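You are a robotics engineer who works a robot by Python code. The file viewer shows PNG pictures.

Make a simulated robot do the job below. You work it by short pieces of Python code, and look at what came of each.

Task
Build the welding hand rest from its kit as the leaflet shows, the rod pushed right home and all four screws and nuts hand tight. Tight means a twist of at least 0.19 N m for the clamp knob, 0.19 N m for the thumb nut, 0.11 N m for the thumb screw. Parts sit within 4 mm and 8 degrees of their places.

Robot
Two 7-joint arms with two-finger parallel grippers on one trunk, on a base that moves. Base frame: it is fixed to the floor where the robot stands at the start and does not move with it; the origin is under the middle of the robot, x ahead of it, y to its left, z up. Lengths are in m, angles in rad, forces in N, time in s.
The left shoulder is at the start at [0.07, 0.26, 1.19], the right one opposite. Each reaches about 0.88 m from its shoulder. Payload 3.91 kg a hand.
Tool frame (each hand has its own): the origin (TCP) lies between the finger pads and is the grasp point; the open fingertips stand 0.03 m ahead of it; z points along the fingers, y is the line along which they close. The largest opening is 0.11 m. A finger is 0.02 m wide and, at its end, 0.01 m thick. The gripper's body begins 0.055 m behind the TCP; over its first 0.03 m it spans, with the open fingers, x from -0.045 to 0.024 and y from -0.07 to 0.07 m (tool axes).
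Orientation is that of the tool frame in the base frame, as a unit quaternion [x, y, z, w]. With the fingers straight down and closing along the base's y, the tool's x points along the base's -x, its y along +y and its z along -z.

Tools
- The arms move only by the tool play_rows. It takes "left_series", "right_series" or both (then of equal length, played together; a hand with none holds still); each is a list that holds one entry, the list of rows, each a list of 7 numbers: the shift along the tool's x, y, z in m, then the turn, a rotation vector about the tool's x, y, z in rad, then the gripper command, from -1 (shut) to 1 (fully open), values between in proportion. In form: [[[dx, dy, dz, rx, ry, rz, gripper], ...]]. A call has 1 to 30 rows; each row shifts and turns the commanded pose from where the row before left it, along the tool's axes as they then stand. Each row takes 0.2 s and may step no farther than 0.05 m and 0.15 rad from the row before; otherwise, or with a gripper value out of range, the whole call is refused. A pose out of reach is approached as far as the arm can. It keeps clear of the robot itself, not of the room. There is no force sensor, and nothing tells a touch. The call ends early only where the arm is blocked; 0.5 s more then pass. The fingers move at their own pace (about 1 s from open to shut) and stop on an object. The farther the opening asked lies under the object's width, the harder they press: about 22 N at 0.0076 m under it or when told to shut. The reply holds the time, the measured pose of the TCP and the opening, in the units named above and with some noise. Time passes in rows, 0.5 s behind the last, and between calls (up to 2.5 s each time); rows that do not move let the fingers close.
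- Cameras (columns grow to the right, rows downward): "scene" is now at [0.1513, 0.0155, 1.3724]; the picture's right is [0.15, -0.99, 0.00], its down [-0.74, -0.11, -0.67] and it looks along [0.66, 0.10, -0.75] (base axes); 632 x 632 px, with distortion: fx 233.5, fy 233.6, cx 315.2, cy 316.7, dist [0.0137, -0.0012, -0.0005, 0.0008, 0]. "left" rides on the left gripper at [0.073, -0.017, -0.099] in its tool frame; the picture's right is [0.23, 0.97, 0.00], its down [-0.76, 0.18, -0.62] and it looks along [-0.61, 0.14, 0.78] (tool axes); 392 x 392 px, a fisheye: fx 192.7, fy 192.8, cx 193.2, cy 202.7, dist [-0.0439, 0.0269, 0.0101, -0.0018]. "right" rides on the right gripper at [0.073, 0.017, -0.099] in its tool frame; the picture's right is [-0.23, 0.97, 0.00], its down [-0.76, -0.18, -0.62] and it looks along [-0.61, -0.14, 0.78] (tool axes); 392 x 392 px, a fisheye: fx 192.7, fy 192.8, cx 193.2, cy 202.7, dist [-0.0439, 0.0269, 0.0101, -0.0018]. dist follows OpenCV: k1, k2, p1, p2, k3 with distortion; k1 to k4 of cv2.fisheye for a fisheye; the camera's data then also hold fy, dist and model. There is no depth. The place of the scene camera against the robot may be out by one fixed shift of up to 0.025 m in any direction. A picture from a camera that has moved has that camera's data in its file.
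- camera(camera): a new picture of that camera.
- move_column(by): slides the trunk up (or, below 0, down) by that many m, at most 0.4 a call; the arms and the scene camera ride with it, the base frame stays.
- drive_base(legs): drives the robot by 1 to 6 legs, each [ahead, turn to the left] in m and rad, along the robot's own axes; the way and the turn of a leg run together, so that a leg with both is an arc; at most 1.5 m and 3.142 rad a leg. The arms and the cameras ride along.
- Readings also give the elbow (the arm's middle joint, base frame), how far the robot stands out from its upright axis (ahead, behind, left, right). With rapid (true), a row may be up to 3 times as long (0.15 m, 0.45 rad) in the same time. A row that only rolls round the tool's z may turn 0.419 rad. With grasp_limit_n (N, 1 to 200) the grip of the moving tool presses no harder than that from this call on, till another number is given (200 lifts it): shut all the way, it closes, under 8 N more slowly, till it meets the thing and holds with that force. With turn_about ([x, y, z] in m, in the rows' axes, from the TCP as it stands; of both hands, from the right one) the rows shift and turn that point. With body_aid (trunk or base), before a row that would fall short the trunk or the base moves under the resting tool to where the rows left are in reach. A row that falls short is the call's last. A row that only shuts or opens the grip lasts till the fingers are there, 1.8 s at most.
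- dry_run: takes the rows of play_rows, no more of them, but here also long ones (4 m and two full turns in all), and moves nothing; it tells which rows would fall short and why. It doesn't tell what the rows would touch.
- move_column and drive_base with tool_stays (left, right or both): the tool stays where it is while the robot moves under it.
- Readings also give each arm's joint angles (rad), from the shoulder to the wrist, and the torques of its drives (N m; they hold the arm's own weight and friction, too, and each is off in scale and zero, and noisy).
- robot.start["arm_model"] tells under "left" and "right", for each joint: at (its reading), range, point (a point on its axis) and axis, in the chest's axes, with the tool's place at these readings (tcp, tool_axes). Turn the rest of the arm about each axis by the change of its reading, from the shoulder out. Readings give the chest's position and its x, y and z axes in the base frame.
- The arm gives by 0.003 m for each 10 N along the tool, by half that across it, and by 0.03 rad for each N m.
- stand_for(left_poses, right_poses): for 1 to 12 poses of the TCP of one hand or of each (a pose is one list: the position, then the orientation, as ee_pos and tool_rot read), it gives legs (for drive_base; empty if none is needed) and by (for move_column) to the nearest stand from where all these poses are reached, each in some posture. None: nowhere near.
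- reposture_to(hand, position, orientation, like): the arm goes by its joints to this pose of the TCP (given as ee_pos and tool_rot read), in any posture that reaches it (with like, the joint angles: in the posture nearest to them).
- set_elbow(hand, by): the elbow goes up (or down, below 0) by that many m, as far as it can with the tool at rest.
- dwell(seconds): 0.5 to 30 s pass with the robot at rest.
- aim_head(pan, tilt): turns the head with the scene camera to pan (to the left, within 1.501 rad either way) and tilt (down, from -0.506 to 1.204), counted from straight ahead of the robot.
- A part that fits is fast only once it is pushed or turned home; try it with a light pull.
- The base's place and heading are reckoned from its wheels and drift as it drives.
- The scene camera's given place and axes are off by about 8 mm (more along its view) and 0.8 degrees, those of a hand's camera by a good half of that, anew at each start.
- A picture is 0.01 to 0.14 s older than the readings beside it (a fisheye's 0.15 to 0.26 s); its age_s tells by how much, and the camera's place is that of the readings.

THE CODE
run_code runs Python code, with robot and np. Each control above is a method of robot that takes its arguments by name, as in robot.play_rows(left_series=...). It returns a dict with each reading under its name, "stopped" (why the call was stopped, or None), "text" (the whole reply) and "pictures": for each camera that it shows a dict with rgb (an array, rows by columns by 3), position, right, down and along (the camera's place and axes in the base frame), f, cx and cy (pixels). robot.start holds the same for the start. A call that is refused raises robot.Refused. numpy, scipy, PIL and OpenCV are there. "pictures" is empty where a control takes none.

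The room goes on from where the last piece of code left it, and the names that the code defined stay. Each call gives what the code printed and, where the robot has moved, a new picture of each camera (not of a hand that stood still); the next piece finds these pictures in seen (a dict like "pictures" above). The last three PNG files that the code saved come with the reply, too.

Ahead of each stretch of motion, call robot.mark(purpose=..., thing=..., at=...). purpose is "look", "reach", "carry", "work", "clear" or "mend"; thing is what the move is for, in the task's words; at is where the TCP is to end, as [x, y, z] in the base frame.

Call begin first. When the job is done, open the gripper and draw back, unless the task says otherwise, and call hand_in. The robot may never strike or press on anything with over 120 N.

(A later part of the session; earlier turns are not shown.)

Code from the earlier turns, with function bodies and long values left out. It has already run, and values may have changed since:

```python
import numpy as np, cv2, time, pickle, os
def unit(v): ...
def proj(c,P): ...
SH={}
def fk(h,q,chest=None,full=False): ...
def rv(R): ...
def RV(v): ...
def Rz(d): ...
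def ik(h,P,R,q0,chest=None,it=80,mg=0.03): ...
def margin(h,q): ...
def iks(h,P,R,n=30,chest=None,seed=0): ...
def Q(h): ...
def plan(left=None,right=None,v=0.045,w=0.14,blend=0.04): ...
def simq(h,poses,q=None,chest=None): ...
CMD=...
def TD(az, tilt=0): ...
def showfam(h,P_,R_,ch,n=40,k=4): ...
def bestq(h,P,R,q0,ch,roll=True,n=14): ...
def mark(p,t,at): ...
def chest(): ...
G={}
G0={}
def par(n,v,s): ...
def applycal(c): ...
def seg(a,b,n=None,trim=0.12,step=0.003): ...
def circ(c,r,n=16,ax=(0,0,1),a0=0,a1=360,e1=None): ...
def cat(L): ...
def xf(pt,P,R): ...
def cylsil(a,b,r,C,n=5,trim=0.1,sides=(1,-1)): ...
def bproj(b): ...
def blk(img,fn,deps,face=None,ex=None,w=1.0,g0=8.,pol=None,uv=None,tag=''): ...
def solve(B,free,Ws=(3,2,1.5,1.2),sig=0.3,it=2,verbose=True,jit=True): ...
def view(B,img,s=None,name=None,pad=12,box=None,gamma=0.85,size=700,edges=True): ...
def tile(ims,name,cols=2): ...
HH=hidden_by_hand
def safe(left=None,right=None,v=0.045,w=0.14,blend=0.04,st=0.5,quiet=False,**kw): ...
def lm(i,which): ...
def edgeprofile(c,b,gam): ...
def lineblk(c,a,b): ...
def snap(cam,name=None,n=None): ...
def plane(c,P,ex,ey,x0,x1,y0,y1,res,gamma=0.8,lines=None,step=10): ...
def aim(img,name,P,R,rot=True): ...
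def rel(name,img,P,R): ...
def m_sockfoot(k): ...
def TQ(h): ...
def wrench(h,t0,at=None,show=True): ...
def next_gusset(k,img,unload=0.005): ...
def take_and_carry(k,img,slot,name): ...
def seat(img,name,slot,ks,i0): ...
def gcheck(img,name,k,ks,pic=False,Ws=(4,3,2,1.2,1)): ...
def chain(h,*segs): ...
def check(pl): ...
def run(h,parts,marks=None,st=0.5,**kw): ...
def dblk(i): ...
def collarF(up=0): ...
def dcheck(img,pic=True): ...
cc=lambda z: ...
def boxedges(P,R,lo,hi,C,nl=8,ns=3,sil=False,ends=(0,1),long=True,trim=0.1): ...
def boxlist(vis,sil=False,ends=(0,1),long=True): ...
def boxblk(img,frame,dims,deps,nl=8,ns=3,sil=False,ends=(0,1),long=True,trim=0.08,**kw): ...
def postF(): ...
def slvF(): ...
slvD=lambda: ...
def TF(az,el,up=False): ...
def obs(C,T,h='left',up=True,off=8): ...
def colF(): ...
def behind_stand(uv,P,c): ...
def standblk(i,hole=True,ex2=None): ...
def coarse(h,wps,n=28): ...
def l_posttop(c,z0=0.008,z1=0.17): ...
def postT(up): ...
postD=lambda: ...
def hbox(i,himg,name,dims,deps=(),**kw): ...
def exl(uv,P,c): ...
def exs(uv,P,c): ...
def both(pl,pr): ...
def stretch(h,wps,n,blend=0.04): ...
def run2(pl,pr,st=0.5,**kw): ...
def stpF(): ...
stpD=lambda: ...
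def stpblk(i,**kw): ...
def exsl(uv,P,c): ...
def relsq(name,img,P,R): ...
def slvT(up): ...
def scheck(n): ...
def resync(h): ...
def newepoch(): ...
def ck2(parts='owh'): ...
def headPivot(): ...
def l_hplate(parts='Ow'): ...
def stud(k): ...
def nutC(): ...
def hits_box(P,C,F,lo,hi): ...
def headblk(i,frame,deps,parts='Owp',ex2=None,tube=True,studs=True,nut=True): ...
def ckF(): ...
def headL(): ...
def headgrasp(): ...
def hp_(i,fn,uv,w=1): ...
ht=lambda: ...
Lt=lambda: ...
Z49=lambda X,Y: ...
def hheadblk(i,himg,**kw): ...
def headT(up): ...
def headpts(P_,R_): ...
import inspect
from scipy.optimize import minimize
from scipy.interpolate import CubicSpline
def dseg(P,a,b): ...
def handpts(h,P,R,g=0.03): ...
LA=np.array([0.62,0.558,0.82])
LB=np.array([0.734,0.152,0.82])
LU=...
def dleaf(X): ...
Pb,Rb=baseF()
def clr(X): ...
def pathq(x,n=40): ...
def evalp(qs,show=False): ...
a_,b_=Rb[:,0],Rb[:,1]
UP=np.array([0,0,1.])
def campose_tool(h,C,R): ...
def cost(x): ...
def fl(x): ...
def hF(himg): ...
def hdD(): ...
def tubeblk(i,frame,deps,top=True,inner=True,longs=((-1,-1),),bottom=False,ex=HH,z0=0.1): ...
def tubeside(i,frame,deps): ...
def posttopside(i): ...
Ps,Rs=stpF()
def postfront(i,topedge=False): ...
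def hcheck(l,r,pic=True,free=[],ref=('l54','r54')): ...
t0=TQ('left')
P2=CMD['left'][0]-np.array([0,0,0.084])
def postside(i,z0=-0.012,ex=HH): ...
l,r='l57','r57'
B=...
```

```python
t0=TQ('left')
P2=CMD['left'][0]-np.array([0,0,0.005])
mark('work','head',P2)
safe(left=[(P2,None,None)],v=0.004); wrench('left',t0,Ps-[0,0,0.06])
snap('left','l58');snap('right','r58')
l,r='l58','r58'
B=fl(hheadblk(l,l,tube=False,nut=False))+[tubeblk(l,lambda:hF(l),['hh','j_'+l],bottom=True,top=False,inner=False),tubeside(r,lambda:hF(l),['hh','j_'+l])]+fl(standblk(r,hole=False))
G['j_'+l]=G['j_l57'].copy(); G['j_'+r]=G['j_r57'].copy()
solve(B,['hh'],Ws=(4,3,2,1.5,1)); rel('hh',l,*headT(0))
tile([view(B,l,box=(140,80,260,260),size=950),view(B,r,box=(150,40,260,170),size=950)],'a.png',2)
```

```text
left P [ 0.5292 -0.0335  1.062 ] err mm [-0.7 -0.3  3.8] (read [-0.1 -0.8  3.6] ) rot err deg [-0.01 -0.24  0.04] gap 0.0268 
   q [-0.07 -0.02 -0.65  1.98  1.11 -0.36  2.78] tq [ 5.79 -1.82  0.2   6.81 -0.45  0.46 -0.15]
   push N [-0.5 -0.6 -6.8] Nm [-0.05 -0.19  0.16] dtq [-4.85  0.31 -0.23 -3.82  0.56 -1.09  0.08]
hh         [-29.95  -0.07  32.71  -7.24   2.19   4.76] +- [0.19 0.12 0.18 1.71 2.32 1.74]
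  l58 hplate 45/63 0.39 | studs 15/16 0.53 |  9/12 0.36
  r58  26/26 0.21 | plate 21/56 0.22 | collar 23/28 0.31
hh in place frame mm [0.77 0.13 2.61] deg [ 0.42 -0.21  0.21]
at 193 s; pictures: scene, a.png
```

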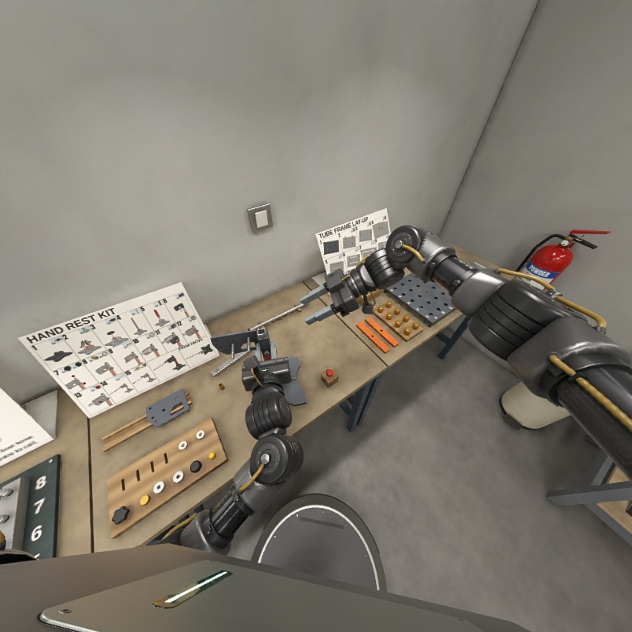

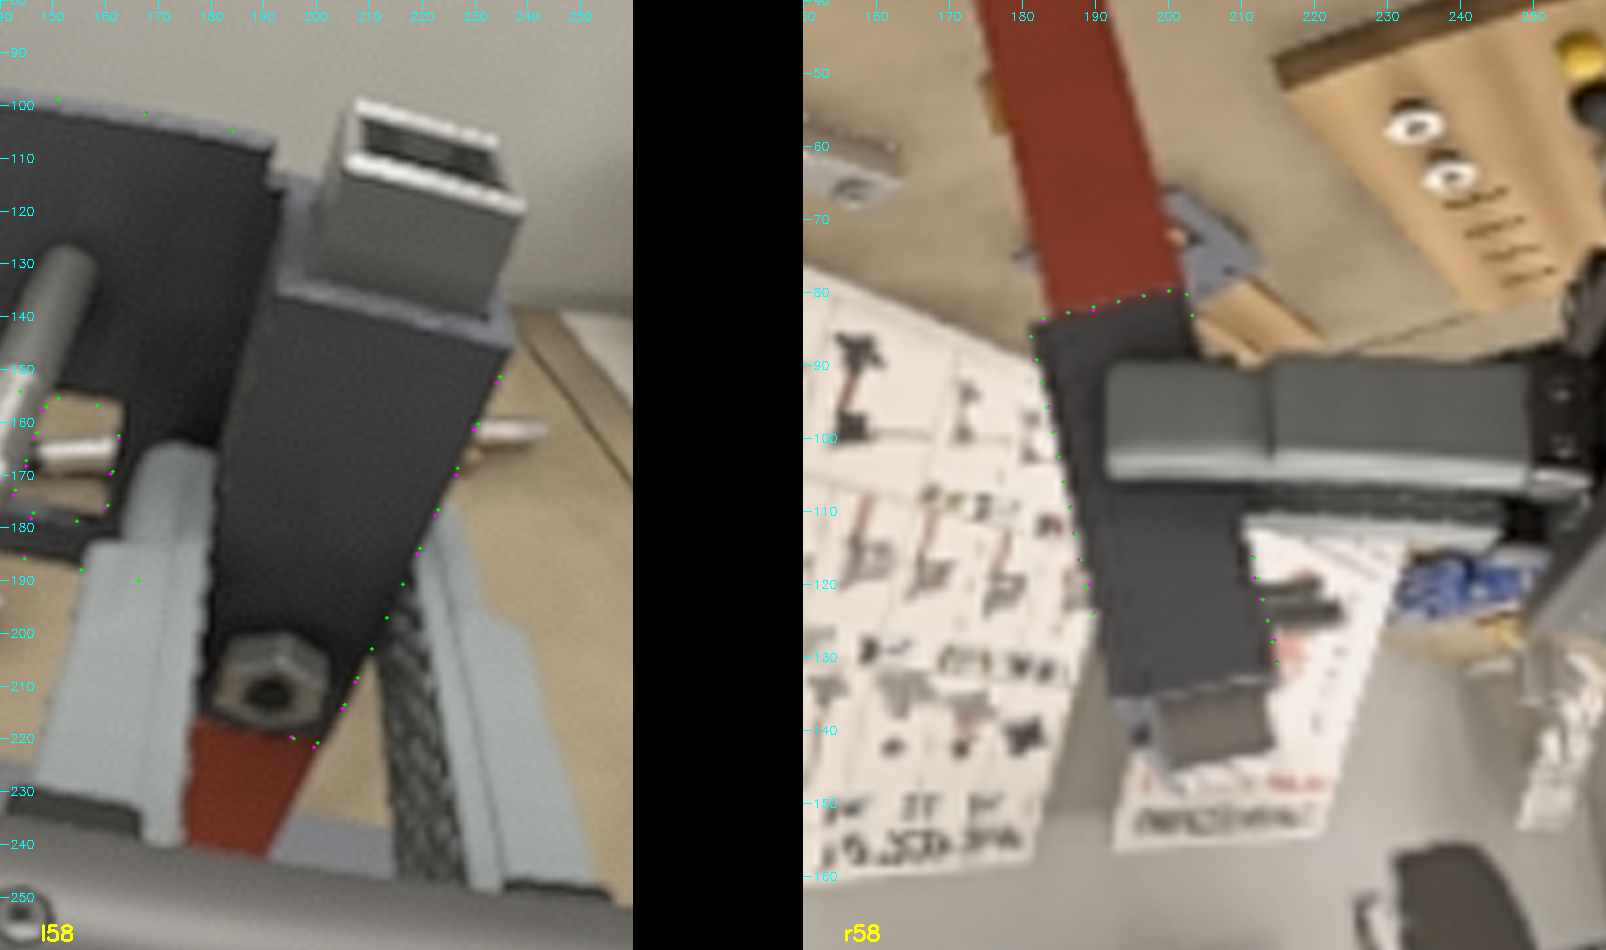

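```python
print(list(SH.keys()))
Lc=(LA+LB)/2+LU*0.15
for k,c in SH.items():
    if k.startswith('l') or k.startswith('r'):
        try:
            applycal(c); d=Lc-c['_C']; 
            uv=proj(c,Lc[None])[0]
            if np.linalg.norm(d)<0.33: print(k,np.round(c['_C'],3),round(np.linalg.norm(d),3),np.round(uv))
        except Exception as e: pass
import os; print([f for f in os.listdir('.') if f.endswith('png')])
```

```text
['s0', 'l0', 'r0', 'l1', 'l2', 'l3', 's1', 'r1', 'l4', 'l5', 's2', 'r2', 'l6', 'l7', 'l8', 'r8', 's8', 'raw', 'l9', 'l10', 'l11', 'l12', 'r12', 'l13', 'l14', 'l15', 'l16', 'l18', 'l19', 'l20', 'l21', 'l23', 'l24', 'l25', 'l26', 'l28', 'l29', 'l30', 'l31', 'l32', 'l33', 'r33', 's33', 'l34', 'r34', 'l35', 'r35', 's35', 'r36', 's36', 'l36', 'r37', 'r38', 's38', 'r39', 'l39', 's39', 'l40', 'r40', 'r41', 'r42', 'r43', 's43', 'r44', 'r45', 'l45', 's45', 'r46', 'l46', 'r47', 'l47', 'l48', 's48', 'r48', 'l49', 's49', 'l50', 'l51', 's52', 'tmp_scene', 'tmp_left', 'l53', 'r53', 's53', 'l54', 'r54', 'l55', 'r55', 'l56', 'r56', 'l57', 'r57', 'l58', 'r58']
l5 [0.475 0.349 1.093] 0.306 [ 346. -170.]
l6 [0.478 0.344 1.039] 0.282 [ 387. -238.]
l7 [0.478 0.343 0.998] 0.273 [ 439. -301.]
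l14 [0.467 0.376 0.997] 0.281 [ 490. -253.]
l19 [0.455 0.41  0.997] 0.295 [ 531. -198.]
l24 [0.446 0.442 0.997] 0.31 [ 555. -148.]
l29 [0.491 0.515 0.971] 0.291 [307. 345.]
l30 [0.492 0.513 0.96 ] 0.289 [310. 351.]
l35 [0.506 0.221 0.997] 0.288 [639. 189.]
l39 [0.506 0.221 0.997] 0.287 [637. 191.]
['now_scene.png', 'a.png', 'c.png', 'now_left.png', 'b.png']
at 193 s; pictures: none, as the robot has not moved
```

```python
def big(k,box=None,s=4,rot=0):
    im=np.clip(SH[k]['rgb'],0,255).astype(np.uint8)
    if box: im=im[box[1]:box[3],box[0]:box[2]]
    im=cv2.resize(im,None,fx=s,fy=s,interpolation=cv2.INTER_CUBIC)
    return np.ascontiguousarray(np.rot90(im,rot))
for k in ['l1','l2','l3','l4']: print(k,np.round(SH[k]['position'],3),np.round(SH[k]['along'],2))
tile([big(k,s=2.5) for k in ['l1','l2','l3','l4']],'a.png',2)
```

```text
l1 [0.571 0.438 1.017] [ 0.92  0.4  -0.04]
l2 [0.602 0.325 1.013] [ 0.91  0.4  -0.04]
l3 [0.607 0.309 1.013] [ 0.92  0.4  -0.04]
l4 [0.656 0.154 1.201] [ 0.98  0.17 -0.04]
at 193 s; pictures: a.png
```

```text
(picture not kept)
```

```python
parts={'knob':(0.32,0.40,0.86),'tscr':(0.335,0.342,0.855),'cap':(0.37,0.22,0.855),'plug':(0.385,0.18,0.855)}
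def bestviews(P,n=6,dmax=0.45):
    L=[]
    for k,c in SH.items():
        if k[0] in 'lr' and k[1].isdigit():
            applycal(c); d=np.linalg.norm(np.array(P)-c['_C']); 
            Pp=np.array([P],float); uv=proj(c,Pp)
            if d<dmax and np.hypot(uv[0,0]-196,uv[0,1]-196)<205 and 5<uv[0,1]<385 and 5<uv[0,0]<385 and not HH(uv,Pp,c)[0]: L.append((d,k,uv[0]))
    L.sort(key=lambda t:t[0]); return L[:n]
for n,P in parts.items():
    print(n,[(k,round(d,3),np.round(np.degrees(np.arcsin((SH[k]['_C'][2]-P[2])/d))),np.round(uv)) for d,k,uv in bestviews(P,14)])
```

```text
Traceback (most recent call last):
  File "code124", line 11, in <module>
    print(n,[(k,round(d,3),np.round(np.degrees(np.arcsin((SH[k]['_C'][2]-P[2])/d))),np.round(uv)) for d,k,uv in bestviews(P,14)])
                                                                                                                ~~~~~~~~~^^^^^^
  File "code124", line 6, in bestviews
    applycal(c); d=np.linalg.norm(np.array(P)-c['_C']);
    ~~~~~~~~^^^
KeyError: 'nom'
at 193 s; pictures: none, as the robot has not moved
```

```python
def bestviews(P,n=6,dmax=0.45):
    L=[]
    for k,c in SH.items():
        if k[0] in 'lr' and k[1].isdigit() and 'nom' in c:
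            applycal(c); d=np.linalg.norm(np.array(P)-c['_C']); 
            Pp=np.array([P],float); uv=proj(c,Pp)
            if d<dmax and np.hypot(uv[0,0]-196,uv[0,1]-196)<205 and 5<uv[0,1]<385 and 5<uv[0,0]<385 and not HH(uv,Pp,c)[0]: L.append((d,k,uv[0]))
    L.sort(key=lambda t:t[0]); return L[:n]
for n,P in parts.items():
    print(n,[(k,float(round(d,3)),int(np.degrees(np.arcsin((SH[k]['_C'][2]-P[2])/d))),[int(x) for x in uv]) for d,k,uv in bestviews(P,16)])
```

```text
Traceback (most recent call last):
  File "code125", line 10, in <module>
    print(n,[(k,float(round(d,3)),int(np.degrees(np.arcsin((SH[k]['_C'][2]-P[2])/d))),[int(x) for x in uv]) for d,k,uv in bestviews(P,16)])
                                                                                                                          ~~~~~~~~~^^^^^^
  File "code125", line 5, in bestviews
    applycal(c); d=np.linalg.norm(np.array(P)-c['_C']);
                                              ~^^^^^^
KeyError: '_C'
at 193 s; pictures: none, as the robot has not moved
```

```python
print(SH['l58'].keys()); print(SH['l1'].keys()); print([k for k,c in SH.items() if '_C' not in c]); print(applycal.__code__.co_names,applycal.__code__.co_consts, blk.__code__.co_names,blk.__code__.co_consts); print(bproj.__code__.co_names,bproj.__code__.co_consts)
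```

```text
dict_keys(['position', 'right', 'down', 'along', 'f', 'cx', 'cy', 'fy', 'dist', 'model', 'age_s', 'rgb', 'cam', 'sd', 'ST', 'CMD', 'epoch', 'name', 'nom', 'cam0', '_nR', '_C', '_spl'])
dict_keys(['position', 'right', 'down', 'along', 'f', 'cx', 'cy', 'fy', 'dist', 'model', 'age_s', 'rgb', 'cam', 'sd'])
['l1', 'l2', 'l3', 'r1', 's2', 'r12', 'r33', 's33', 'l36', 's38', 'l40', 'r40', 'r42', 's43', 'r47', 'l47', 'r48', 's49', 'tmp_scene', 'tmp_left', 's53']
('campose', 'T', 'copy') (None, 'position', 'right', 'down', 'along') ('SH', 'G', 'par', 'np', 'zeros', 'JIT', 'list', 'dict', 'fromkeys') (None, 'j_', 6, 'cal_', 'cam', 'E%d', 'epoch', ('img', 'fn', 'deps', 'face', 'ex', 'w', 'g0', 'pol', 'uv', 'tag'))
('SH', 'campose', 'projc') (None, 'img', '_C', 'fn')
at 193 s; pictures: none, as the robot has not moved
```

```python
def prep(k):
    c=SH[k]; applycal(c); c['_C']=np.array(c['position'],float); return c
def bestviews(P,n=6,dmax=0.45):
    L=[]
    for k,c in SH.items():
        if k[0] in 'lr' and k[1].isdigit() and 'nom' in c:
            prep(k); d=np.linalg.norm(np.array(P)-c['_C']); 
            Pp=np.array([P],float); uv=proj(c,Pp)
            if d<dmax and np.hypot(uv[0,0]-196,uv[0,1]-196)<205 and 5<uv[0,1]<385 and 5<uv[0,0]<385 and not HH(uv,Pp,c)[0]: L.append((d,k,uv[0]))
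    L.sort(key=lambda t:t[0]); return L[:n]
def lookat(k,P,half=0.03,px=330,up=(0,0,1)):
    "virtual upright pinhole view centred on P; ticks in mm at P"
    c=prep(k); P=np.array(P,float); z=unit(P-c['_C']); ex=unit(np.cross(z,up)); ey=np.cross(ex,z)
    h=half*1000; im=plane(c,P,ex,ey,-h,h,-h,h,2*h/px)
    cv2.putText(im,k,(5,im.shape[0]-8),0,0.6,(255,255,0),2); return im
ims=[]
for n,P in parts.items():
    L=bestviews(P,16)
    print(n,[(k,float(round(d,3)),int(np.degrees(np.arcsin((SH[k]['_C'][2]-P[2])/d)))) for d,k,uv in L])
    ims+=[lookat(k,P) for d,k,uv in L[:12:2]]
tile(ims,'a.png',6)
```

```text
knob [('l19', 0.192, 45), ('l14', 0.203, 42), ('l7', 0.217, 39), ('l6', 0.245, 46), ('l5', 0.284, 55), ('l0', 0.38, 76)]
tscr [('l19', 0.198, 45), ('l7', 0.202, 45), ('l6', 0.233, 52), ('l5', 0.276, 59), ('l0', 0.387, 75)]
cap [('l7', 0.217, 41), ('l14', 0.232, 37), ('l19', 0.251, 34), ('l24', 0.275, 31), ('l5', 0.29, 55), ('r47', 0.411, 12), ('l0', 0.419, 63)]
plug [('l7', 0.236, 37), ('l14', 0.255, 33), ('l6', 0.263, 44), ('l19', 0.279, 30), ('l24', 0.305, 27), ('r47', 0.37, 13), ('l0', 0.437, 58), ('l56', 0.44, 63), ('l55', 0.447, 64), ('l54', 0.45, 64)]
at 193 s; pictures: a.png
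```

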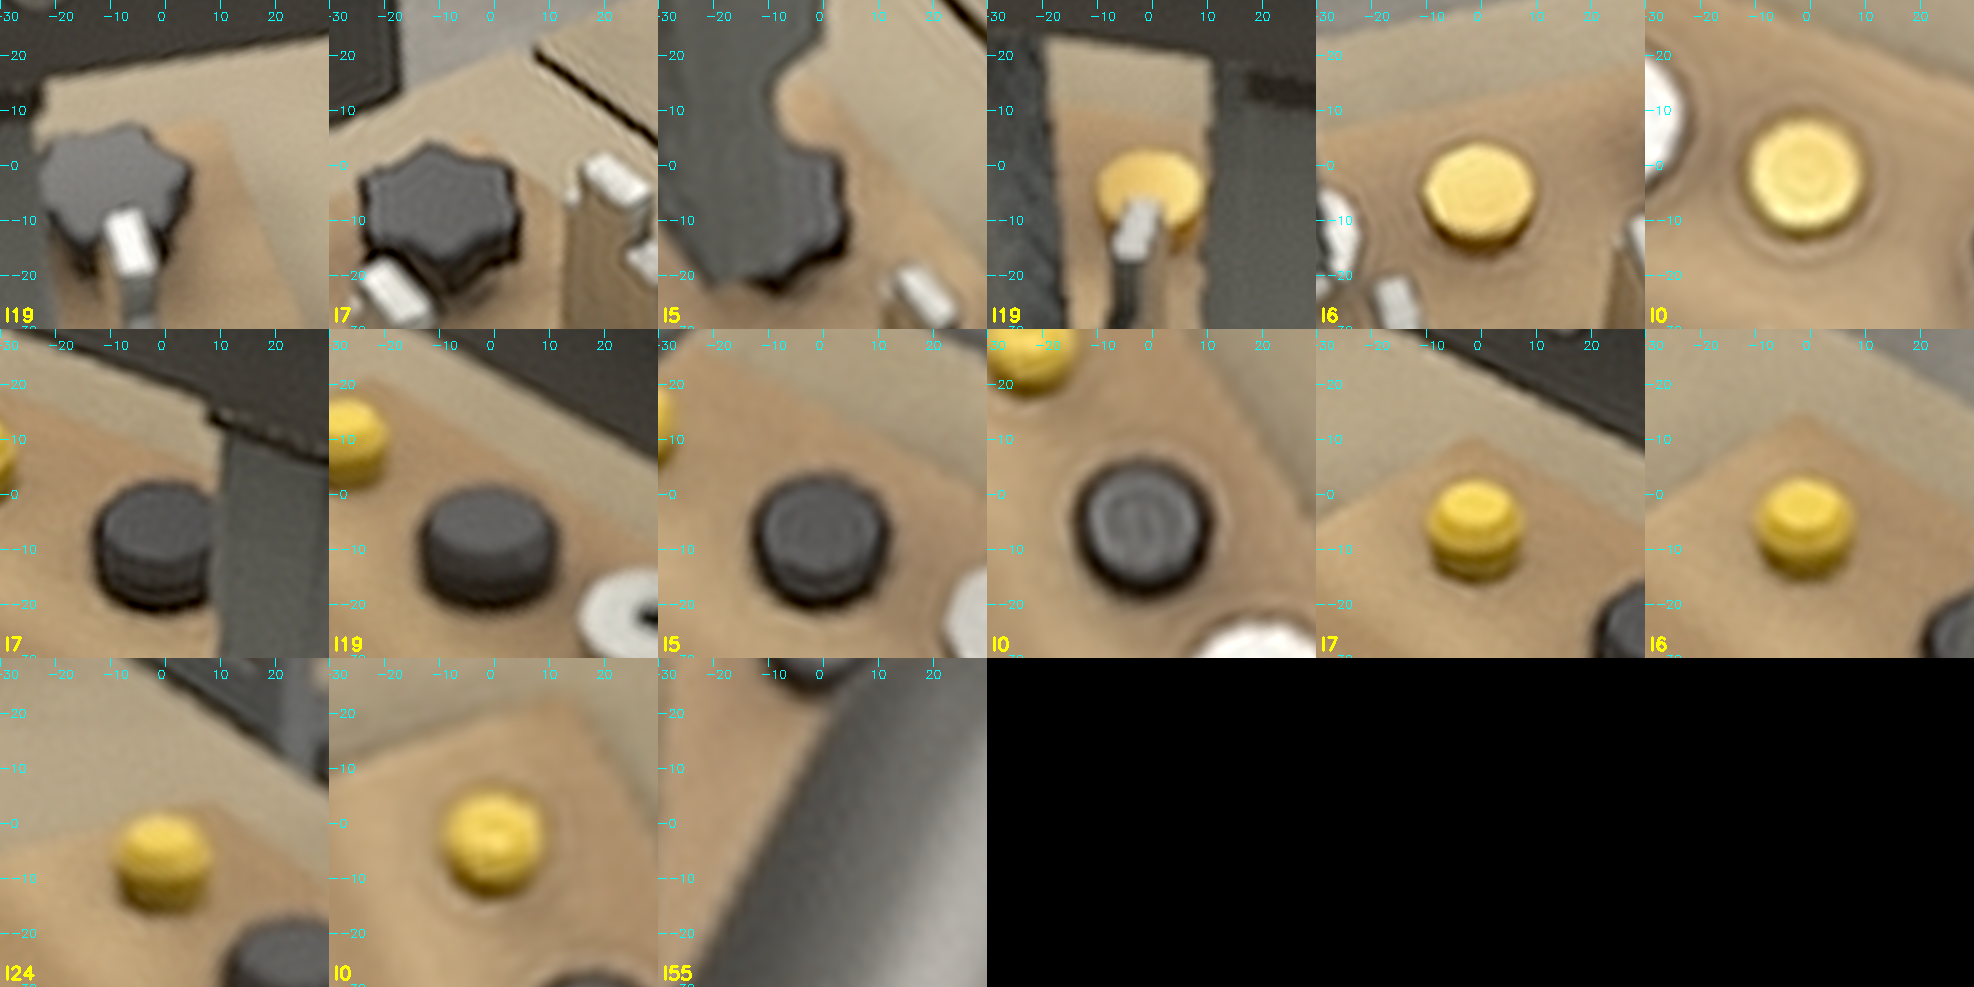

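```python
def puck_edges(C,P,ax,r,h,ch=0.0,topfull=False,bottom=True,sides=True):
    "P top centre, ax out of the top; outline seen from C"
    d=C-P; e1=unit(d-ax*(d@ax)); L=[]
    L.append(circ(P-ax*ch,r,9,ax,105,255,e1))
    if topfull: L.append(circ(P,r-ch,7,ax,-70,70,e1))
    if bottom: L.append(circ(P-ax*h,r,9,ax,-70,70,e1))
    if sides and h-ch>0.005: L.append(cylsil(P-ax*h,P-ax*ch,r,C,2,0.25))
    return cat(L)
def puckblk(i,n,ch=0.0,**kw):
    return blk(i,lambda c:puck_edges(c['_C'],G[n][:3],UP,G[n+'S'][0],G[n+'S'][1],ch,**kw),[n,n+'S'],ex=HH)
def tri0(obs):
    A=np.zeros((3,3));b=np.zeros(3)
    for k,P,off in obs:
        c=prep(k);P=np.array(P);z=unit(P-c['_C']);ex=unit(np.cross(z,UP));ey=np.cross(ex,z);d=unit(P+ex*off[0]/1e3+ey*off[1]/1e3-c['_C']);M=np.eye(3)-np.outer(d,d);A+=M;b+=M@c['_C']
    return np.linalg.solve(A,b)
pc=tri0([('l7',parts['cap'],(-0.5,-5.5)),('l19',parts['cap'],(-1,-5)),('l5',parts['cap'],(-0.3,-6)),('l0',parts['cap'],(-2,-4.5))]);print(pc)
pp=tri0([('l7',parts['plug'],(-1,-2)),('l6',parts['plug'],(-1,-2)),('l24',parts['plug'],(-0.5,-2)),('l0',parts['plug'],(0,-1))]);print(pp)
pt_=tri0([('l19',parts['tscr'],(0,-4)),('l6',parts['tscr'],(-0.5,-4)),('l0',parts['tscr'],(-0.7,-2))]);print(pt_)
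pk=tri0([('l19',parts['knob'],(-9.5,-3)),('l7',parts['knob'],(-10,-6))]);print(pk)
par('cap',pc,np.full(3,0.005));par('capS',np.array([0.0122,0.012]),np.array([0.002,0.004]))
par('plug',pp,np.full(3,0.005));par('plugS',np.array([0.0088,0.011]),np.array([0.002,0.004]))
par('tscr',pt_,np.full(3,0.005));par('tscrS',np.array([0.010,0.006]),np.array([0.002,0.003]))
B=[puckblk(k,'cap',0.002) for k in('l7','l14','l19','l24','l5','l0')]+[puckblk(k,'plug',0.002) for k in('l7','l14','l6','l19','l24','l0')]+[puckblk(k,'tscr',topfull=True) for k in('l7','l6','l5','l0')]
solve(B,['cap','capS','plug','plugS','tscr','tscrS'],Ws=(2,1.5,1.2,1),jit=False)
def vw(B,k,P,r=22,size=330):
    uv=proj(prep(k),np.array([P],float))[0]; return view(B,k,box=(int(uv[0]-r),int(uv[1]-r),int(uv[0]+r),int(uv[1]+r)),size=size)
tile([vw(B,k,G['cap']) for k in('l7','l14','l19','l24','l5','l0')]+[vw(B,k,G['tscr']) for k in('l7','l6','l5','l0')]+[vw(B,k,pk) for k in('l7','l14')],'a.png',6)
```

```text
[0.3728 0.2229 0.8512]
[0.3853 0.1791 0.8519]
[0.3357 0.3418 0.8494]
[0.3181 0.39   0.8533]
cap        [372.31 222.01 851.91] +- [0.13 0.21 0.24]
capS       [12.87 11.92] +- [0.08 0.24]
plug       [385.55 179.8  852.97] +- [0.13 0.26 0.26]
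plugS      [ 8.27 12.82] +- [0.1  0.24]
tscr       [336.31 341.46 849.59] +- [0.21 0.07 0.3 ]
tscrS      [9.86 6.37] +- [0.06 0.29]
at 193 s; pictures: a.png
```

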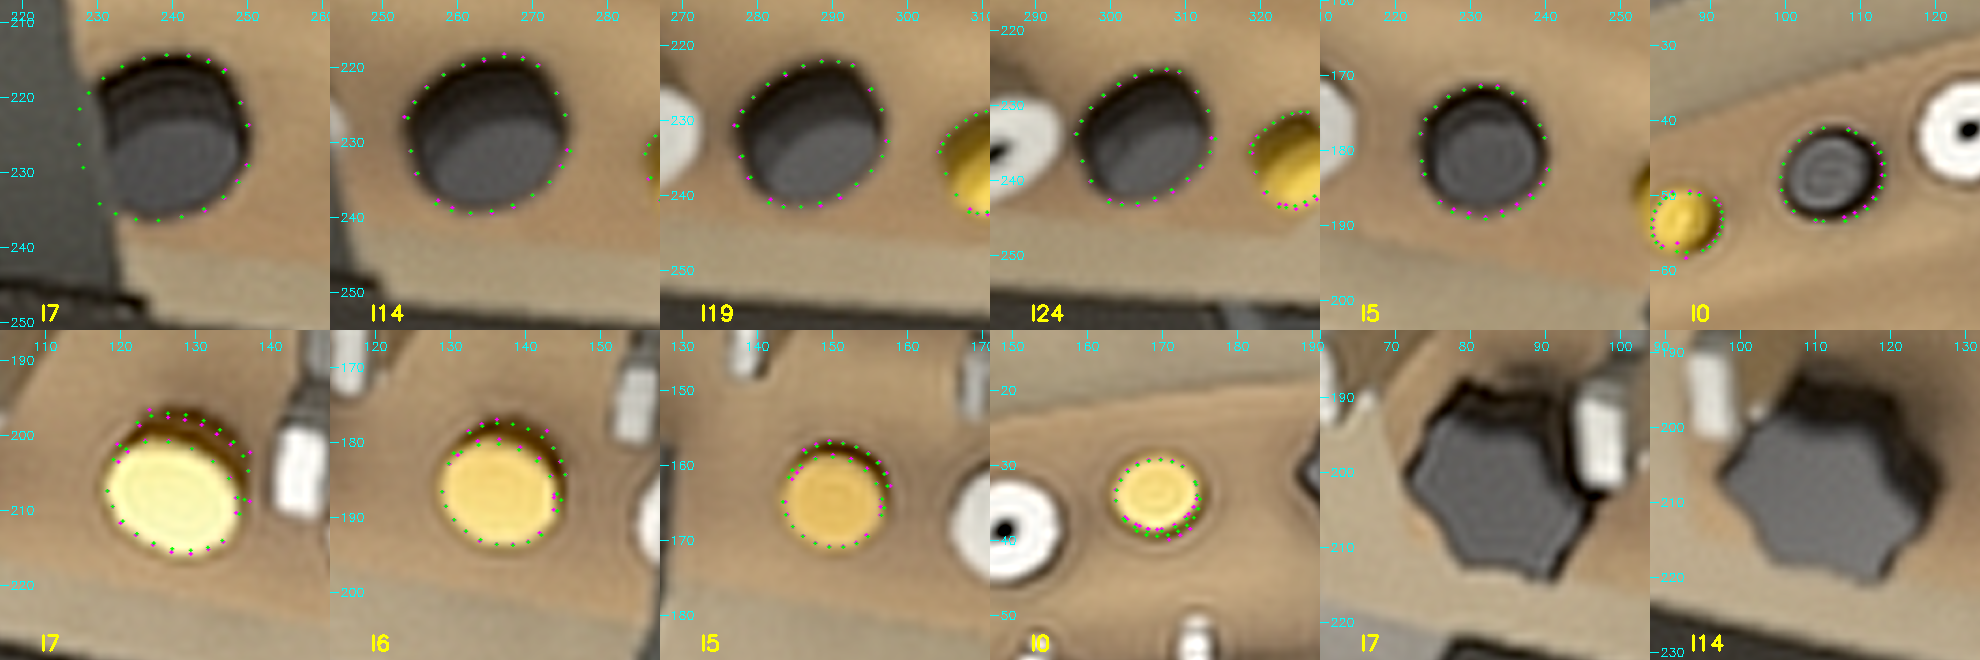

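```python
def star_edges(P,R,r0,r1,z=0,n=36):
    t=np.linspace(0,2*np.pi,n,endpoint=False); r=r0+r1*np.cos(6*t); dr=-6*r1*np.sin(6*t)
    p=np.c_[r*np.cos(t),r*np.sin(t),np.full(n,z)]; T=np.c_[dr*np.cos(t)-r*np.sin(t),dr*np.sin(t)+r*np.cos(t),0*t]; T/=np.linalg.norm(T,axis=1)[:,None]
    return xf((p,T),P,R)
print(type(seg([0,0,0],[1,0,0],3)),[np.shape(x) for x in seg([0,0,0],[1,0,0],3)])
par('knobS',np.array([0.0142,0.0013,0.010]),np.array([0.002,0.001,0.003]))
def knobF(): return G['knob'][:3],RV([0,0,G['knob'][3]])
best=None
for ph in range(0,60,10):
    par('knob',np.r_[pk,np.radians(ph)],np.array([.005,.005,.003,0.3])); G['knobS']=G0['knobS'].copy()
    B=[blk(k,lambda c:star_edges(*knobF(),*G['knobS'][:2]),['knob','knobS'],ex=HH) for k in('l7','l14','l6','l19')]
    solve(B,['knob','knobS'],Ws=(2,1.5,1),jit=False,verbose=False); print(ph,G['knob'],G['knobS'])
    if best is None or G['knobS'][1]>best[1][1]: best=(G['knob'].copy(),G['knobS'].copy())
G['knob'],G['knobS']=best; G0['knob']=G['knob'].copy()
solve(B,['knob','knobS'],Ws=(1.5,1),jit=False)
tile([vw(B,k,G['knob'][:3],size=450) for k in('l7','l14','l6','l19')],'a.png',4)
ch=chest()
def fam(h,P,R,ch=None,k=3):
    ch=ch or chest(); S=iks(h,np.array(P,float),R,40,ch)
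    S=[s[0] if isinstance(s,tuple) else s for s in S]; return S
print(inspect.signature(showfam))
for nm,P,R in [('cap pick far',(0.372,0.222,0.872),TD(0)),('cap pick near',(0.372,0.222,0.872),TD(180)),('cap place far',(0.554,-0.035,1.165),TD(-6)),('cap place near',(0.554,-0.035,1.165),TD(174)),('knob pick far',(0.318,0.39,0.872),TD(0)),('knob pick near',(0.318,0.39,0.872),TD(180)),('knob in',(0.47,-0.027,1.045),TF(-5.8,0,True))]:
    print(nm); showfam('left',np.array(P),R,ch)
```

```text
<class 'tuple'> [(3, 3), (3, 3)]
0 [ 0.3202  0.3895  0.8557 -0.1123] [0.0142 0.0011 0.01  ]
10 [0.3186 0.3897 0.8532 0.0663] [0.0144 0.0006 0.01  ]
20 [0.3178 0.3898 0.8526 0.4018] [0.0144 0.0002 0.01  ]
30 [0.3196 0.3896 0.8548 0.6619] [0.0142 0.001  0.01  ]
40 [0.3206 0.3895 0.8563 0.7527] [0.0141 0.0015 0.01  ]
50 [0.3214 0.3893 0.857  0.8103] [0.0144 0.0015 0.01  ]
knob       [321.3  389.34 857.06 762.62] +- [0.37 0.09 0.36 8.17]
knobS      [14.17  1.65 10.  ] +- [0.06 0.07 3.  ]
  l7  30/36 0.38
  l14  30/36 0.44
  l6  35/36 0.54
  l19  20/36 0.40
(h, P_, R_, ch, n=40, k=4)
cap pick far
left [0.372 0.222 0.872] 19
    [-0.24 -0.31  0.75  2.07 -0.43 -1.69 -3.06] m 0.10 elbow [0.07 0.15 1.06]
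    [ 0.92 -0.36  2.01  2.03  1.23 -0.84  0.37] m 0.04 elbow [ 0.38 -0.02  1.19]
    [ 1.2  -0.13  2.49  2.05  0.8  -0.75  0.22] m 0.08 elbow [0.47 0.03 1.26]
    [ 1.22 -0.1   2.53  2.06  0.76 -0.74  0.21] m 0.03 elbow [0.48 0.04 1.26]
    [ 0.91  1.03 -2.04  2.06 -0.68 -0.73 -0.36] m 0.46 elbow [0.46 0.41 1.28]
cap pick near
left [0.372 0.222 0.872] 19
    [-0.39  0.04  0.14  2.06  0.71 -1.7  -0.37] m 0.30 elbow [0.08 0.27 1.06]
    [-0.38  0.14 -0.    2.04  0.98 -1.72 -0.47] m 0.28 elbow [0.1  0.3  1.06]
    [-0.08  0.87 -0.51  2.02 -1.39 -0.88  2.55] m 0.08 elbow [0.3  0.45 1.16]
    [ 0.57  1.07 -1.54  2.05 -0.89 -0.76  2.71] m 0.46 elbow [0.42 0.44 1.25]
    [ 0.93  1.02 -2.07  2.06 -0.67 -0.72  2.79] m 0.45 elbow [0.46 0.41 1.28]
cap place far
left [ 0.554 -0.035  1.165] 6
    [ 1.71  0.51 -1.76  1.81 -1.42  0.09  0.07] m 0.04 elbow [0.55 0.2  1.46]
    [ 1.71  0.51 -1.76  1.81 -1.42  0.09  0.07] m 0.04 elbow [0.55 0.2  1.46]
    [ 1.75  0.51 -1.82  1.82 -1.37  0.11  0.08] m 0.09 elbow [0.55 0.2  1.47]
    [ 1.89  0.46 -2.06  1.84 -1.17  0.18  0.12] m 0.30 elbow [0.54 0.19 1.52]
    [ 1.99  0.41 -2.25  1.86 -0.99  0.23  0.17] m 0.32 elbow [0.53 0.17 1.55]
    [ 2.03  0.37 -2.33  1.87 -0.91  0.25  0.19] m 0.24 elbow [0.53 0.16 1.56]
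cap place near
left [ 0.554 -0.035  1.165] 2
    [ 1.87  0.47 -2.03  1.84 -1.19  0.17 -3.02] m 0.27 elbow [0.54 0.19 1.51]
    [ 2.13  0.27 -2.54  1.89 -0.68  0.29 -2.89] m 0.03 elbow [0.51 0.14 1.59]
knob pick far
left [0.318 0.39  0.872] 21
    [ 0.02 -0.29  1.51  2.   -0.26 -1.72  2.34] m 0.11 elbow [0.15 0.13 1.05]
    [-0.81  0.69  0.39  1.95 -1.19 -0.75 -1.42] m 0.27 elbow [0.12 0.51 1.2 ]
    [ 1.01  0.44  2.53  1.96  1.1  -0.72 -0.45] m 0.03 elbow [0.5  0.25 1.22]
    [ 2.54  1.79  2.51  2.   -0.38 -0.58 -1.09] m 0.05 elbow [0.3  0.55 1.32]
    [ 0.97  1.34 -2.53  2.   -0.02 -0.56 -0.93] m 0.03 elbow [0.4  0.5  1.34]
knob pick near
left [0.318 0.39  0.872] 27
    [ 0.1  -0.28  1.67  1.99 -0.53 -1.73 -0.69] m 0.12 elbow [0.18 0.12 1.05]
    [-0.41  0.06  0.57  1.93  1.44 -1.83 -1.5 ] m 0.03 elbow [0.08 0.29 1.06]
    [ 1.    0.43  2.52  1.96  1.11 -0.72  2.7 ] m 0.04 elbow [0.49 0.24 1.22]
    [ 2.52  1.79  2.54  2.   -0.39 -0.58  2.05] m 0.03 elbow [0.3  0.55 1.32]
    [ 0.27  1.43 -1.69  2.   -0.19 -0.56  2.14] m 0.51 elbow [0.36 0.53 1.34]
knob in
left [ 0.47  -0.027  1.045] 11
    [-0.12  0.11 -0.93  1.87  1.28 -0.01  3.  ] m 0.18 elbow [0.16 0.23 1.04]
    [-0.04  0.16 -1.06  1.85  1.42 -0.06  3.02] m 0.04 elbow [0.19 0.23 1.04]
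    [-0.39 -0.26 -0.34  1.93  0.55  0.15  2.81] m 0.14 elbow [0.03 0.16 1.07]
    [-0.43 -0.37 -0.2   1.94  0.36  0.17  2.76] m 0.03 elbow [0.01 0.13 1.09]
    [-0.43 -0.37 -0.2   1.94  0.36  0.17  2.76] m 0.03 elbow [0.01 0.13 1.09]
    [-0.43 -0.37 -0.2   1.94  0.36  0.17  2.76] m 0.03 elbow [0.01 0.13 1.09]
at 193 s; pictures: a.png
```

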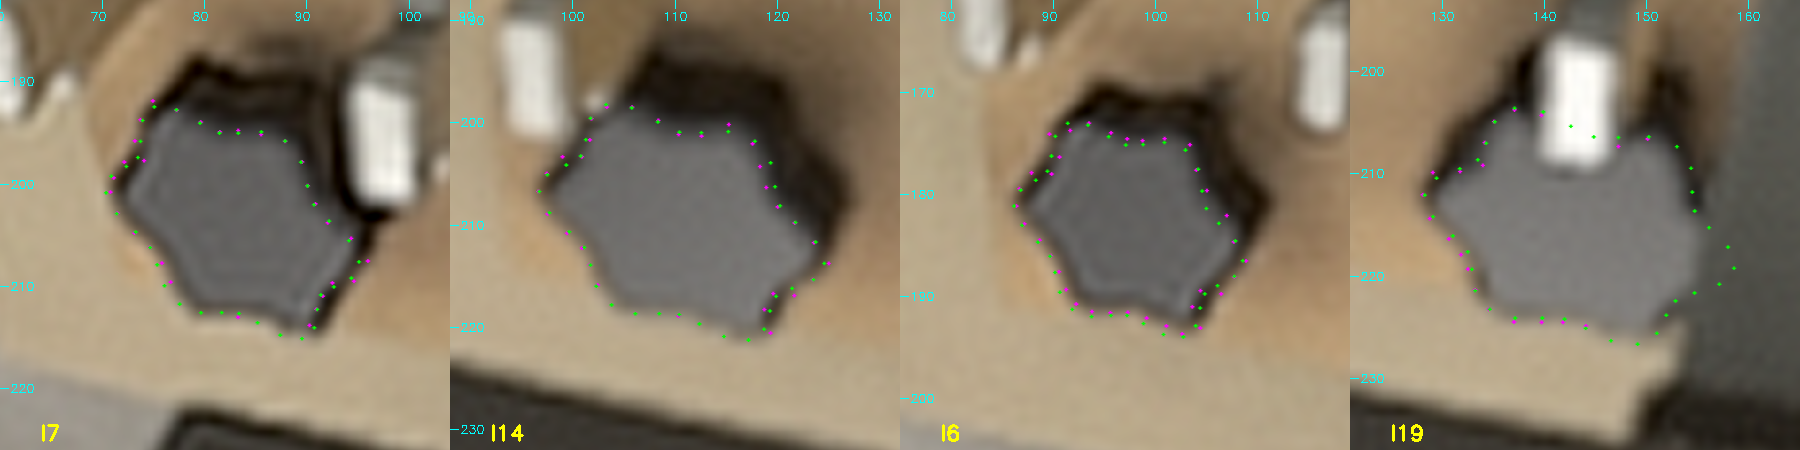

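```python
Ph0,Rh0=hF('l58'); print(Ph0,Rh0)
def tryw(h,wps,v=0.045):
    pl=plan(**{h:wps},v=v)
    try: check(pl); s='ok'
    except Exception as e: s=str(e)[:300]
    q=simq(h,pl[h]); m=min(margin(h,x[:7]).min() for x in q)
    print(len(pl[h]),s,'simq end',np.round(q[-1],2),'min margin',round(m,2))
Rl=TF(-5.8,0,True)
for X,Y,Z_ in [(-0.08,0,0.019),(-0.12,0,0.019),(-0.08,0.0395,0.062),(-0.12,0.0395,0.062),(-0.08,0.084,0.046),(-0.12,0.084,0.046),(-0.12,0.12,0.076)]:
    print(X,Y,Z_,end=' '); tryw('left',[(CMD['left'][0]-0.04*a_,Rl@Rz(20),None),(Ph0+Rb@np.array([X,Y,Z_]),Rl@Rz(20),None)])
```

```text
[ 0.5543 -0.0349  1.0265] [[ 0.9952  0.0982 -0.0043]
 [-0.0982  0.9951 -0.007 ]
 [ 0.0036  0.0074  1.    ]]
-0.08 0 0.019 5 ok simq end [-0.18  0.05 -0.79  1.88  1.13  0.02  2.62  0.  ] min margin 0.24
-0.12 0 0.019 6 ok simq end [-0.26  0.04 -0.84  1.92  1.16  0.1   2.59  0.  ] min margin 0.24
-0.08 0.0395 0.062 6 ok simq end [-0.22  0.13 -0.78  2.11  1.14 -0.07  2.5   0.  ] min margin 0.24
-0.12 0.0395 0.062 6 ok simq end [-0.3   0.12 -0.84  2.15  1.16  0.02  2.47  0.  ] min margin 0.24
-0.08 0.084 0.046 7 ok simq end [-0.27  0.24 -0.74  2.12  1.12 -0.07  2.63  0.  ] min margin 0.24
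-0.12 0.084 0.046 7 ok simq end [-0.36  0.23 -0.79  2.16  1.15  0.02  2.59  0.  ] min margin 0.24
-0.12 0.12 0.076 8 ok simq end [-0.4   0.31 -0.76  2.31  1.16 -0.04  2.55  0.  ] min margin 0.2
at 193 s; pictures: scene
```

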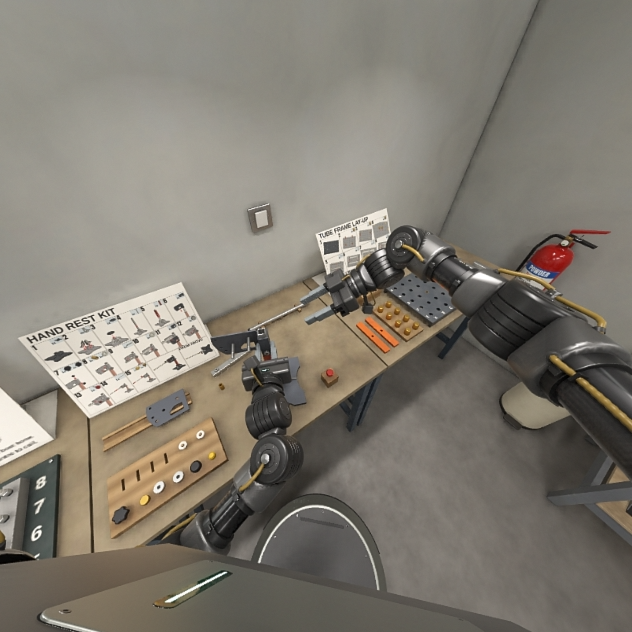

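```python
par('hw',np.r_[Ph0,rv(Rb.T@Rh0)],np.r_[.002,.002,.002,.015,.015,.02])
def headW(): return G['hw'][:3],Rb@RV(G['hw'][3:])
def dbox(X,P,R,lo,hi):
    Y=(X-P)@R; d=np.maximum(np.array(lo)-Y,Y-np.array(hi)); return np.linalg.norm(np.maximum(d,0),axis=1)+np.minimum(d.max(axis=1),0)
OB={'col':lambda X:dseg(X,Pb,Pb+[0,0,0.30])-0.02,
    'head':lambda X:dbox(X,*headW(),[-0.036,-0.014,0],[0.017,0.135,0.09]),
    'foot':lambda X:dbox(X,Pb,Rb,[-0.045,-0.045,0],[0.045,0.045,0.06]),
    'bench':lambda X:X[:,2]-0.86,'leaf':dleaf,
    'pin':lambda X:dseg(X,[0.515,-0.215,0.82],[0.515,-0.215,0.86])-0.025}
def obst(X,skip=()): return np.min([f(X) for n,f in OB.items() if n not in skip],axis=0)
def armclr(h,q,ch,g,held=None,other=None):
    P,R,pts,axs=fk(h,q,ch,True)
    X=handpts(h,P,R,g); r=np.zeros(len(X))
    if held is not None: X=np.vstack([X,P+held@R.T]); r=np.r_[r,np.zeros(len(held))]
    A=np.array([pts[3],(pts[3]+pts[4])/2,pts[4],pts[5],P-0.13*R[:,2]]); X=np.vstack([X,A]); r=np.r_[r,0.065,0.055,0.05,0.05,0.045]
    d=obst(X)-r
    if other is not None: d=np.minimum(d,np.linalg.norm(X[:,None]-other[None],axis=2).min(axis=1)-r-0.012)
    return d.min(),P,R
def otherpts(h):
    o='right' if h=='left' else 'left'; P,R,g=CMD[o]; return np.vstack([handpts(o,P,R,g),P-np.outer([0.1,0.14,0.19],R[:,2])])
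def jplan(h,qa,qb,g=0.05,held=None,need=0.04,da=None,db=None,nv=2,other='auto',ch=None,extra=None,show=True,mm=0.2):
    """joint spline from qa to qb with clearance; da,db: wished directions of leaving and arriving"""
    ch=ch or chest(); other=otherpts(h) if isinstance(other,str) else other
    N=20; t=np.linspace(0,1,N)
    ca=armclr(h,qa,ch,g,held,other)[0]; cb=armclr(h,qb,ch,g,held,other)[0]
    nd=np.minimum(need,np.minimum(ca+0.35*t,cb+0.35*(1-t)))
    ma=np.minimum(np.minimum(margin(h,qa),margin(h,qb)),mm)
    def pq(x,n=N): K=np.vstack([qa,x.reshape(-1,7),qb]); return CubicSpline(np.linspace(0,1,len(K)),K,bc_type='natural')(np.linspace(0,1,n))
    def cost(x):
        qs=pq(x); E=[armclr(h,q,ch,g,held,other) for q in qs]; c=np.array([e[0] for e in E]); Ps=np.array([e[1] for e in E])
        dR=np.array([np.linalg.norm(E[i][2]-E[i+1][2])/1.414 for i in range(N-1)]); m=np.array([margin(h,q) for q in qs]); dP=np.diff(Ps,axis=0)
        J=4e3*np.sum(np.maximum(nd-c,0)**2)+200*np.sum(np.maximum(ma-m,0)**2)+(N-1)*(0.1*np.sum(np.diff(qs,axis=0)**2)+14*np.sum(dP**2)+0.08*np.sum(dR**2))
        if da is not None: J+=0.4*np.sum((unit(dP[0])-da)**2)
        if db is not None: J+=0.4*np.sum((unit(dP[-1])-db)**2)
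        if extra: J+=extra(qs,Ps)
        return J
    x0=np.vstack([qa+(qb-qa)*k/(nv+1) for k in range(1,nv+1)]).ravel()
    o=minimize(cost,x0,method='L-BFGS-B',options=dict(maxiter=50))
    qs=pq(o.x,17); E=[armclr(h,q,ch,g,held,other) for q in qs]
    if show:
        for q,e in list(zip(qs,E))[::2]: print('  ',np.round(q,2),'m %.2f clr %.3f'%(margin(h,q).min(),e[0]),np.round(e[1],3),np.round(e[2][:,2],2))
    return [(e[1],e[2]) for e in E]
def via(h,pre,post,qg,g=None,gv=None,**kw):
    """pre: first straight waypoints; post: last ones (the swing ends at post[0]); qg: posture guess at post[0]"""
    ch=chest(); qa=Q(h); Pa,Ra=CMD[h][:2]
    if pre:
        pl=plan(**{h:pre})[h]; qa=simq(h,pl)[-1][:7]; Pa,Ra=pl[-1][:2]
    qa=ik(h,Pa,Ra,qa,ch)[0]
    qb=bestq(h,post[0][0],post[0][1],np.array(qg,float),ch,roll=False)[0]
    gg=g if g is not None else max(CMD[h][2],0.02)
    da=unit(Pa-(pre[-2][0] if len(pre)>1 else CMD[h][0])) if pre else None
    db=unit(post[1][0]-post[0][0]) if len(post)>1 else None
    kw.setdefault('da',da); kw.setdefault('db',db)
    PR=jplan(h,qa,qb,gg,**kw)
    return list(pre)+[(P,R,gv,0.01) for P,R in PR[1:-1]]+list(post)
def vet(h,wps,v=0.04,w=0.135,g=None,held=None):
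    pl=plan(**{h:wps},v=v,w=w); ch=chest()
    try: check(pl); s='dry ok'
    except Exception as e: s=str(e)[:400]
    q=simq(h,pl[h]); m=[margin(h,x[:7]).min() for x in q]; c=[armclr(h,x[:7],ch,max(p[2],0.02),held,otherpts(h))[0] for x,p in zip(q,pl[h])]
    print(len(pl[h]),'rows',s,'| end',np.round(q[-1][:7],2),'min margin %.2f'%min(m),'clr',np.round(c,2)); return pl[h]
P0,R0,_=CMD['left']
capP=G['cap'][:3]; Rc=TD(17.25)
pre=[(P0-0.055*a_+[0,0,0.004],R0,0.045)]
post=[(capP+[0,0,0.085],Rc,0.05),(capP+[0,0,0.05],Rc,0.05)]
import time; t_=time.time()
W=via('left',pre,post,[0.91,1.03,-2.04,2.06,-0.68,-0.73,-0.6],g=0.05); print(time.time()-t_)
pl=vet('left',W)
```

```text
[-0.19 -0.04 -0.73  2.08  1.15 -0.26  2.71] m 0.29 clr 0.012 [ 0.475 -0.028  1.062] [ 0.97 -0.09 -0.23]
   [-0.19  0.31 -1.02  2.11  1.2  -0.16  2.4 ] m 0.27 clr 0.048 [ 0.434 -0.007  1.049] [ 0.94 -0.32 -0.11]
   [-0.16  0.64 -1.26  2.14  1.15 -0.1   2.09] m 0.32 clr 0.084 [0.399 0.029 1.029] [ 0.81 -0.57 -0.11]
   [-0.07  0.95 -1.38  2.18  0.91 -0.1   1.77] m 0.33 clr 0.098 [0.387 0.057 1.016] [ 0.58 -0.78 -0.22]
   [ 0.1   1.19 -1.38  2.22  0.46 -0.17  1.44] m 0.30 clr 0.102 [0.389 0.083 1.006] [ 0.3  -0.84 -0.45]
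   [ 0.28  1.34 -1.33  2.25 -0.06 -0.29  1.12] m 0.27 clr 0.090 [0.394 0.132 0.99 ] [ 0.1  -0.68 -0.72]
   [ 0.43  1.36 -1.31  2.26 -0.51 -0.44  0.79] m 0.25 clr 0.079 [0.39  0.185 0.972] [ 0.01 -0.42 -0.91]
   [ 0.52  1.27 -1.34  2.26 -0.88 -0.59  0.46] m 0.25 clr 0.058 [0.377 0.215 0.952] [-0.03 -0.18 -0.98]
   [ 0.6   1.12 -1.39  2.26 -1.21 -0.74  0.14] m 0.25 clr 0.047 [0.372 0.222 0.937] [ 0. -0. -1.]
27.906520128250122
44 rows dry ok | end [ 0.4   1.08 -1.21  2.14 -1.14 -0.78 -0.04] min margin 0.21 clr [-0.03  0.01  0.02  0.03  0.03  0.04  0.05  0.06  0.07  0.07  0.08  0.09  0.09  0.09  0.1   0.1   0.1   0.1   0.1   0.1   0.1   0.1   0.1   0.1   0.1   0.09
  0.09  0.09  0.09  0.09  0.09  0.08  0.08  0.07  0.07  0.06  0.06  0.06  0.05  0.05  0.05  0.05  0.03  0.01]
at 193 s; pictures: scene
```

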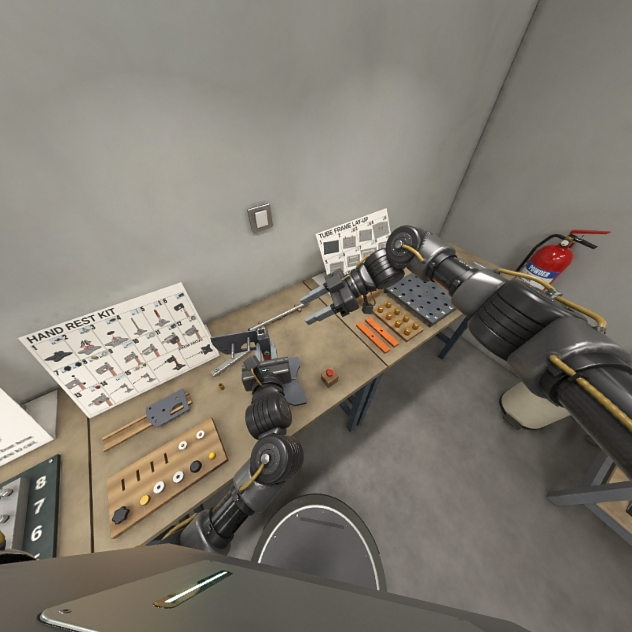

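```python
W2=pre+post
pl2=vet('left',W2)
print(np.round(simq('left',pl2)[::2],2))
for az in (-20,-50,-72.75):
    print(az); pl3=vet('left',pre+[(capP+[0,0,0.085],TD(az),0.05),(capP+[0,0,0.05],TD(az),0.05)])
```

```text
14 rows dry run (14 rows, every 1): left hand would fall short: row 6, 7, 8, 9, 10, 11, 12 (row 6: the arm would meet the robot's body; short by 0.008 m and 0.035 rad; another posture of the arm reaches the last pose; with body_aid the robot looks for a place from which the rows are in reach) | end [-0.33  0.46 -0.36  2.11  1.44 -1.86  2.97] min margin 0.03 clr [-0.03  0.01  0.02  0.04  0.05  0.06  0.07  0.08  0.06  0.04  0.02  0.03  0.02  0.01]
[[-0.11 -0.02 -0.68  2.01  1.12 -0.33  2.76  0.  ]
 [-0.23 -0.06 -0.69  2.17  1.21 -0.39  2.64  0.  ]
 [-0.28 -0.11 -0.56  2.3   1.34 -0.64  2.47  0.  ]
 [-0.27 -0.32 -0.23  2.39  1.44 -0.9   2.1   0.  ]
 [-0.26 -0.37  0.07  2.35  1.44 -1.13  1.98  0.03]
 [-0.24 -0.37  0.32  2.24  1.44 -1.31  1.91  0.06]
 [-0.34  0.48 -0.35  2.15  1.44 -1.88  2.97  0.01]]
-20
14 rows dry run (14 rows, every 1): left hand would fall short: row 7, 8, 9, 10, 11, 12 (row 7: the arm would meet the robot's body; short by 0.015 m and 0.07 rad; another posture of the arm reaches the last pose; with body_aid the robot looks for a place from which the rows are in reach) | end [-0.36 -0.13  0.42  2.16  0.14 -1.78  2.67] min margin 0.03 clr [-0.03  0.    0.02  0.04  0.05  0.07  0.07  0.08  0.07  0.07  0.06  0.05  0.03  0.01]
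-50
15 rows dry run (15 rows, every 1): left hand would fall short: row 8, 9, 10, 11, 12, 13 (row 8: the arm would meet the robot's body; short by 0.005 m and 0.035 rad; another posture of the arm reaches the last pose; with body_aid the robot looks for a place from which the rows are in reach) | end [-0.36 -0.13  0.42  2.16  0.14 -1.78  2.15] min margin 0.03 clr [-0.03  0.    0.02  0.03  0.04  0.05  0.07  0.06  0.06  0.06  0.07  0.06  0.05  0.03  0.01]
-72.75
17 rows dry run (17 rows, every 1): left hand would fall short: row 11, 12, 13, 14, 15, 16, 17 (row 11: joint 7 at its end (1 is at the shoulder); short by 0.019 m and 0.105 rad; another posture of the arm reaches the last pose; with body_aid the robot looks for a place from which the rows are in reach) | end [-0.32  0.5  -0.43  2.13  1.44 -1.86  1.48] min margin 0.03 clr [-0.03  0.    0.02  0.03  0.03  0.04  0.05  0.07  0.07  0.07  0.07  0.07  0.06  0.06  0.05  0.03  0.01]
at 193 s; pictures: scene
```

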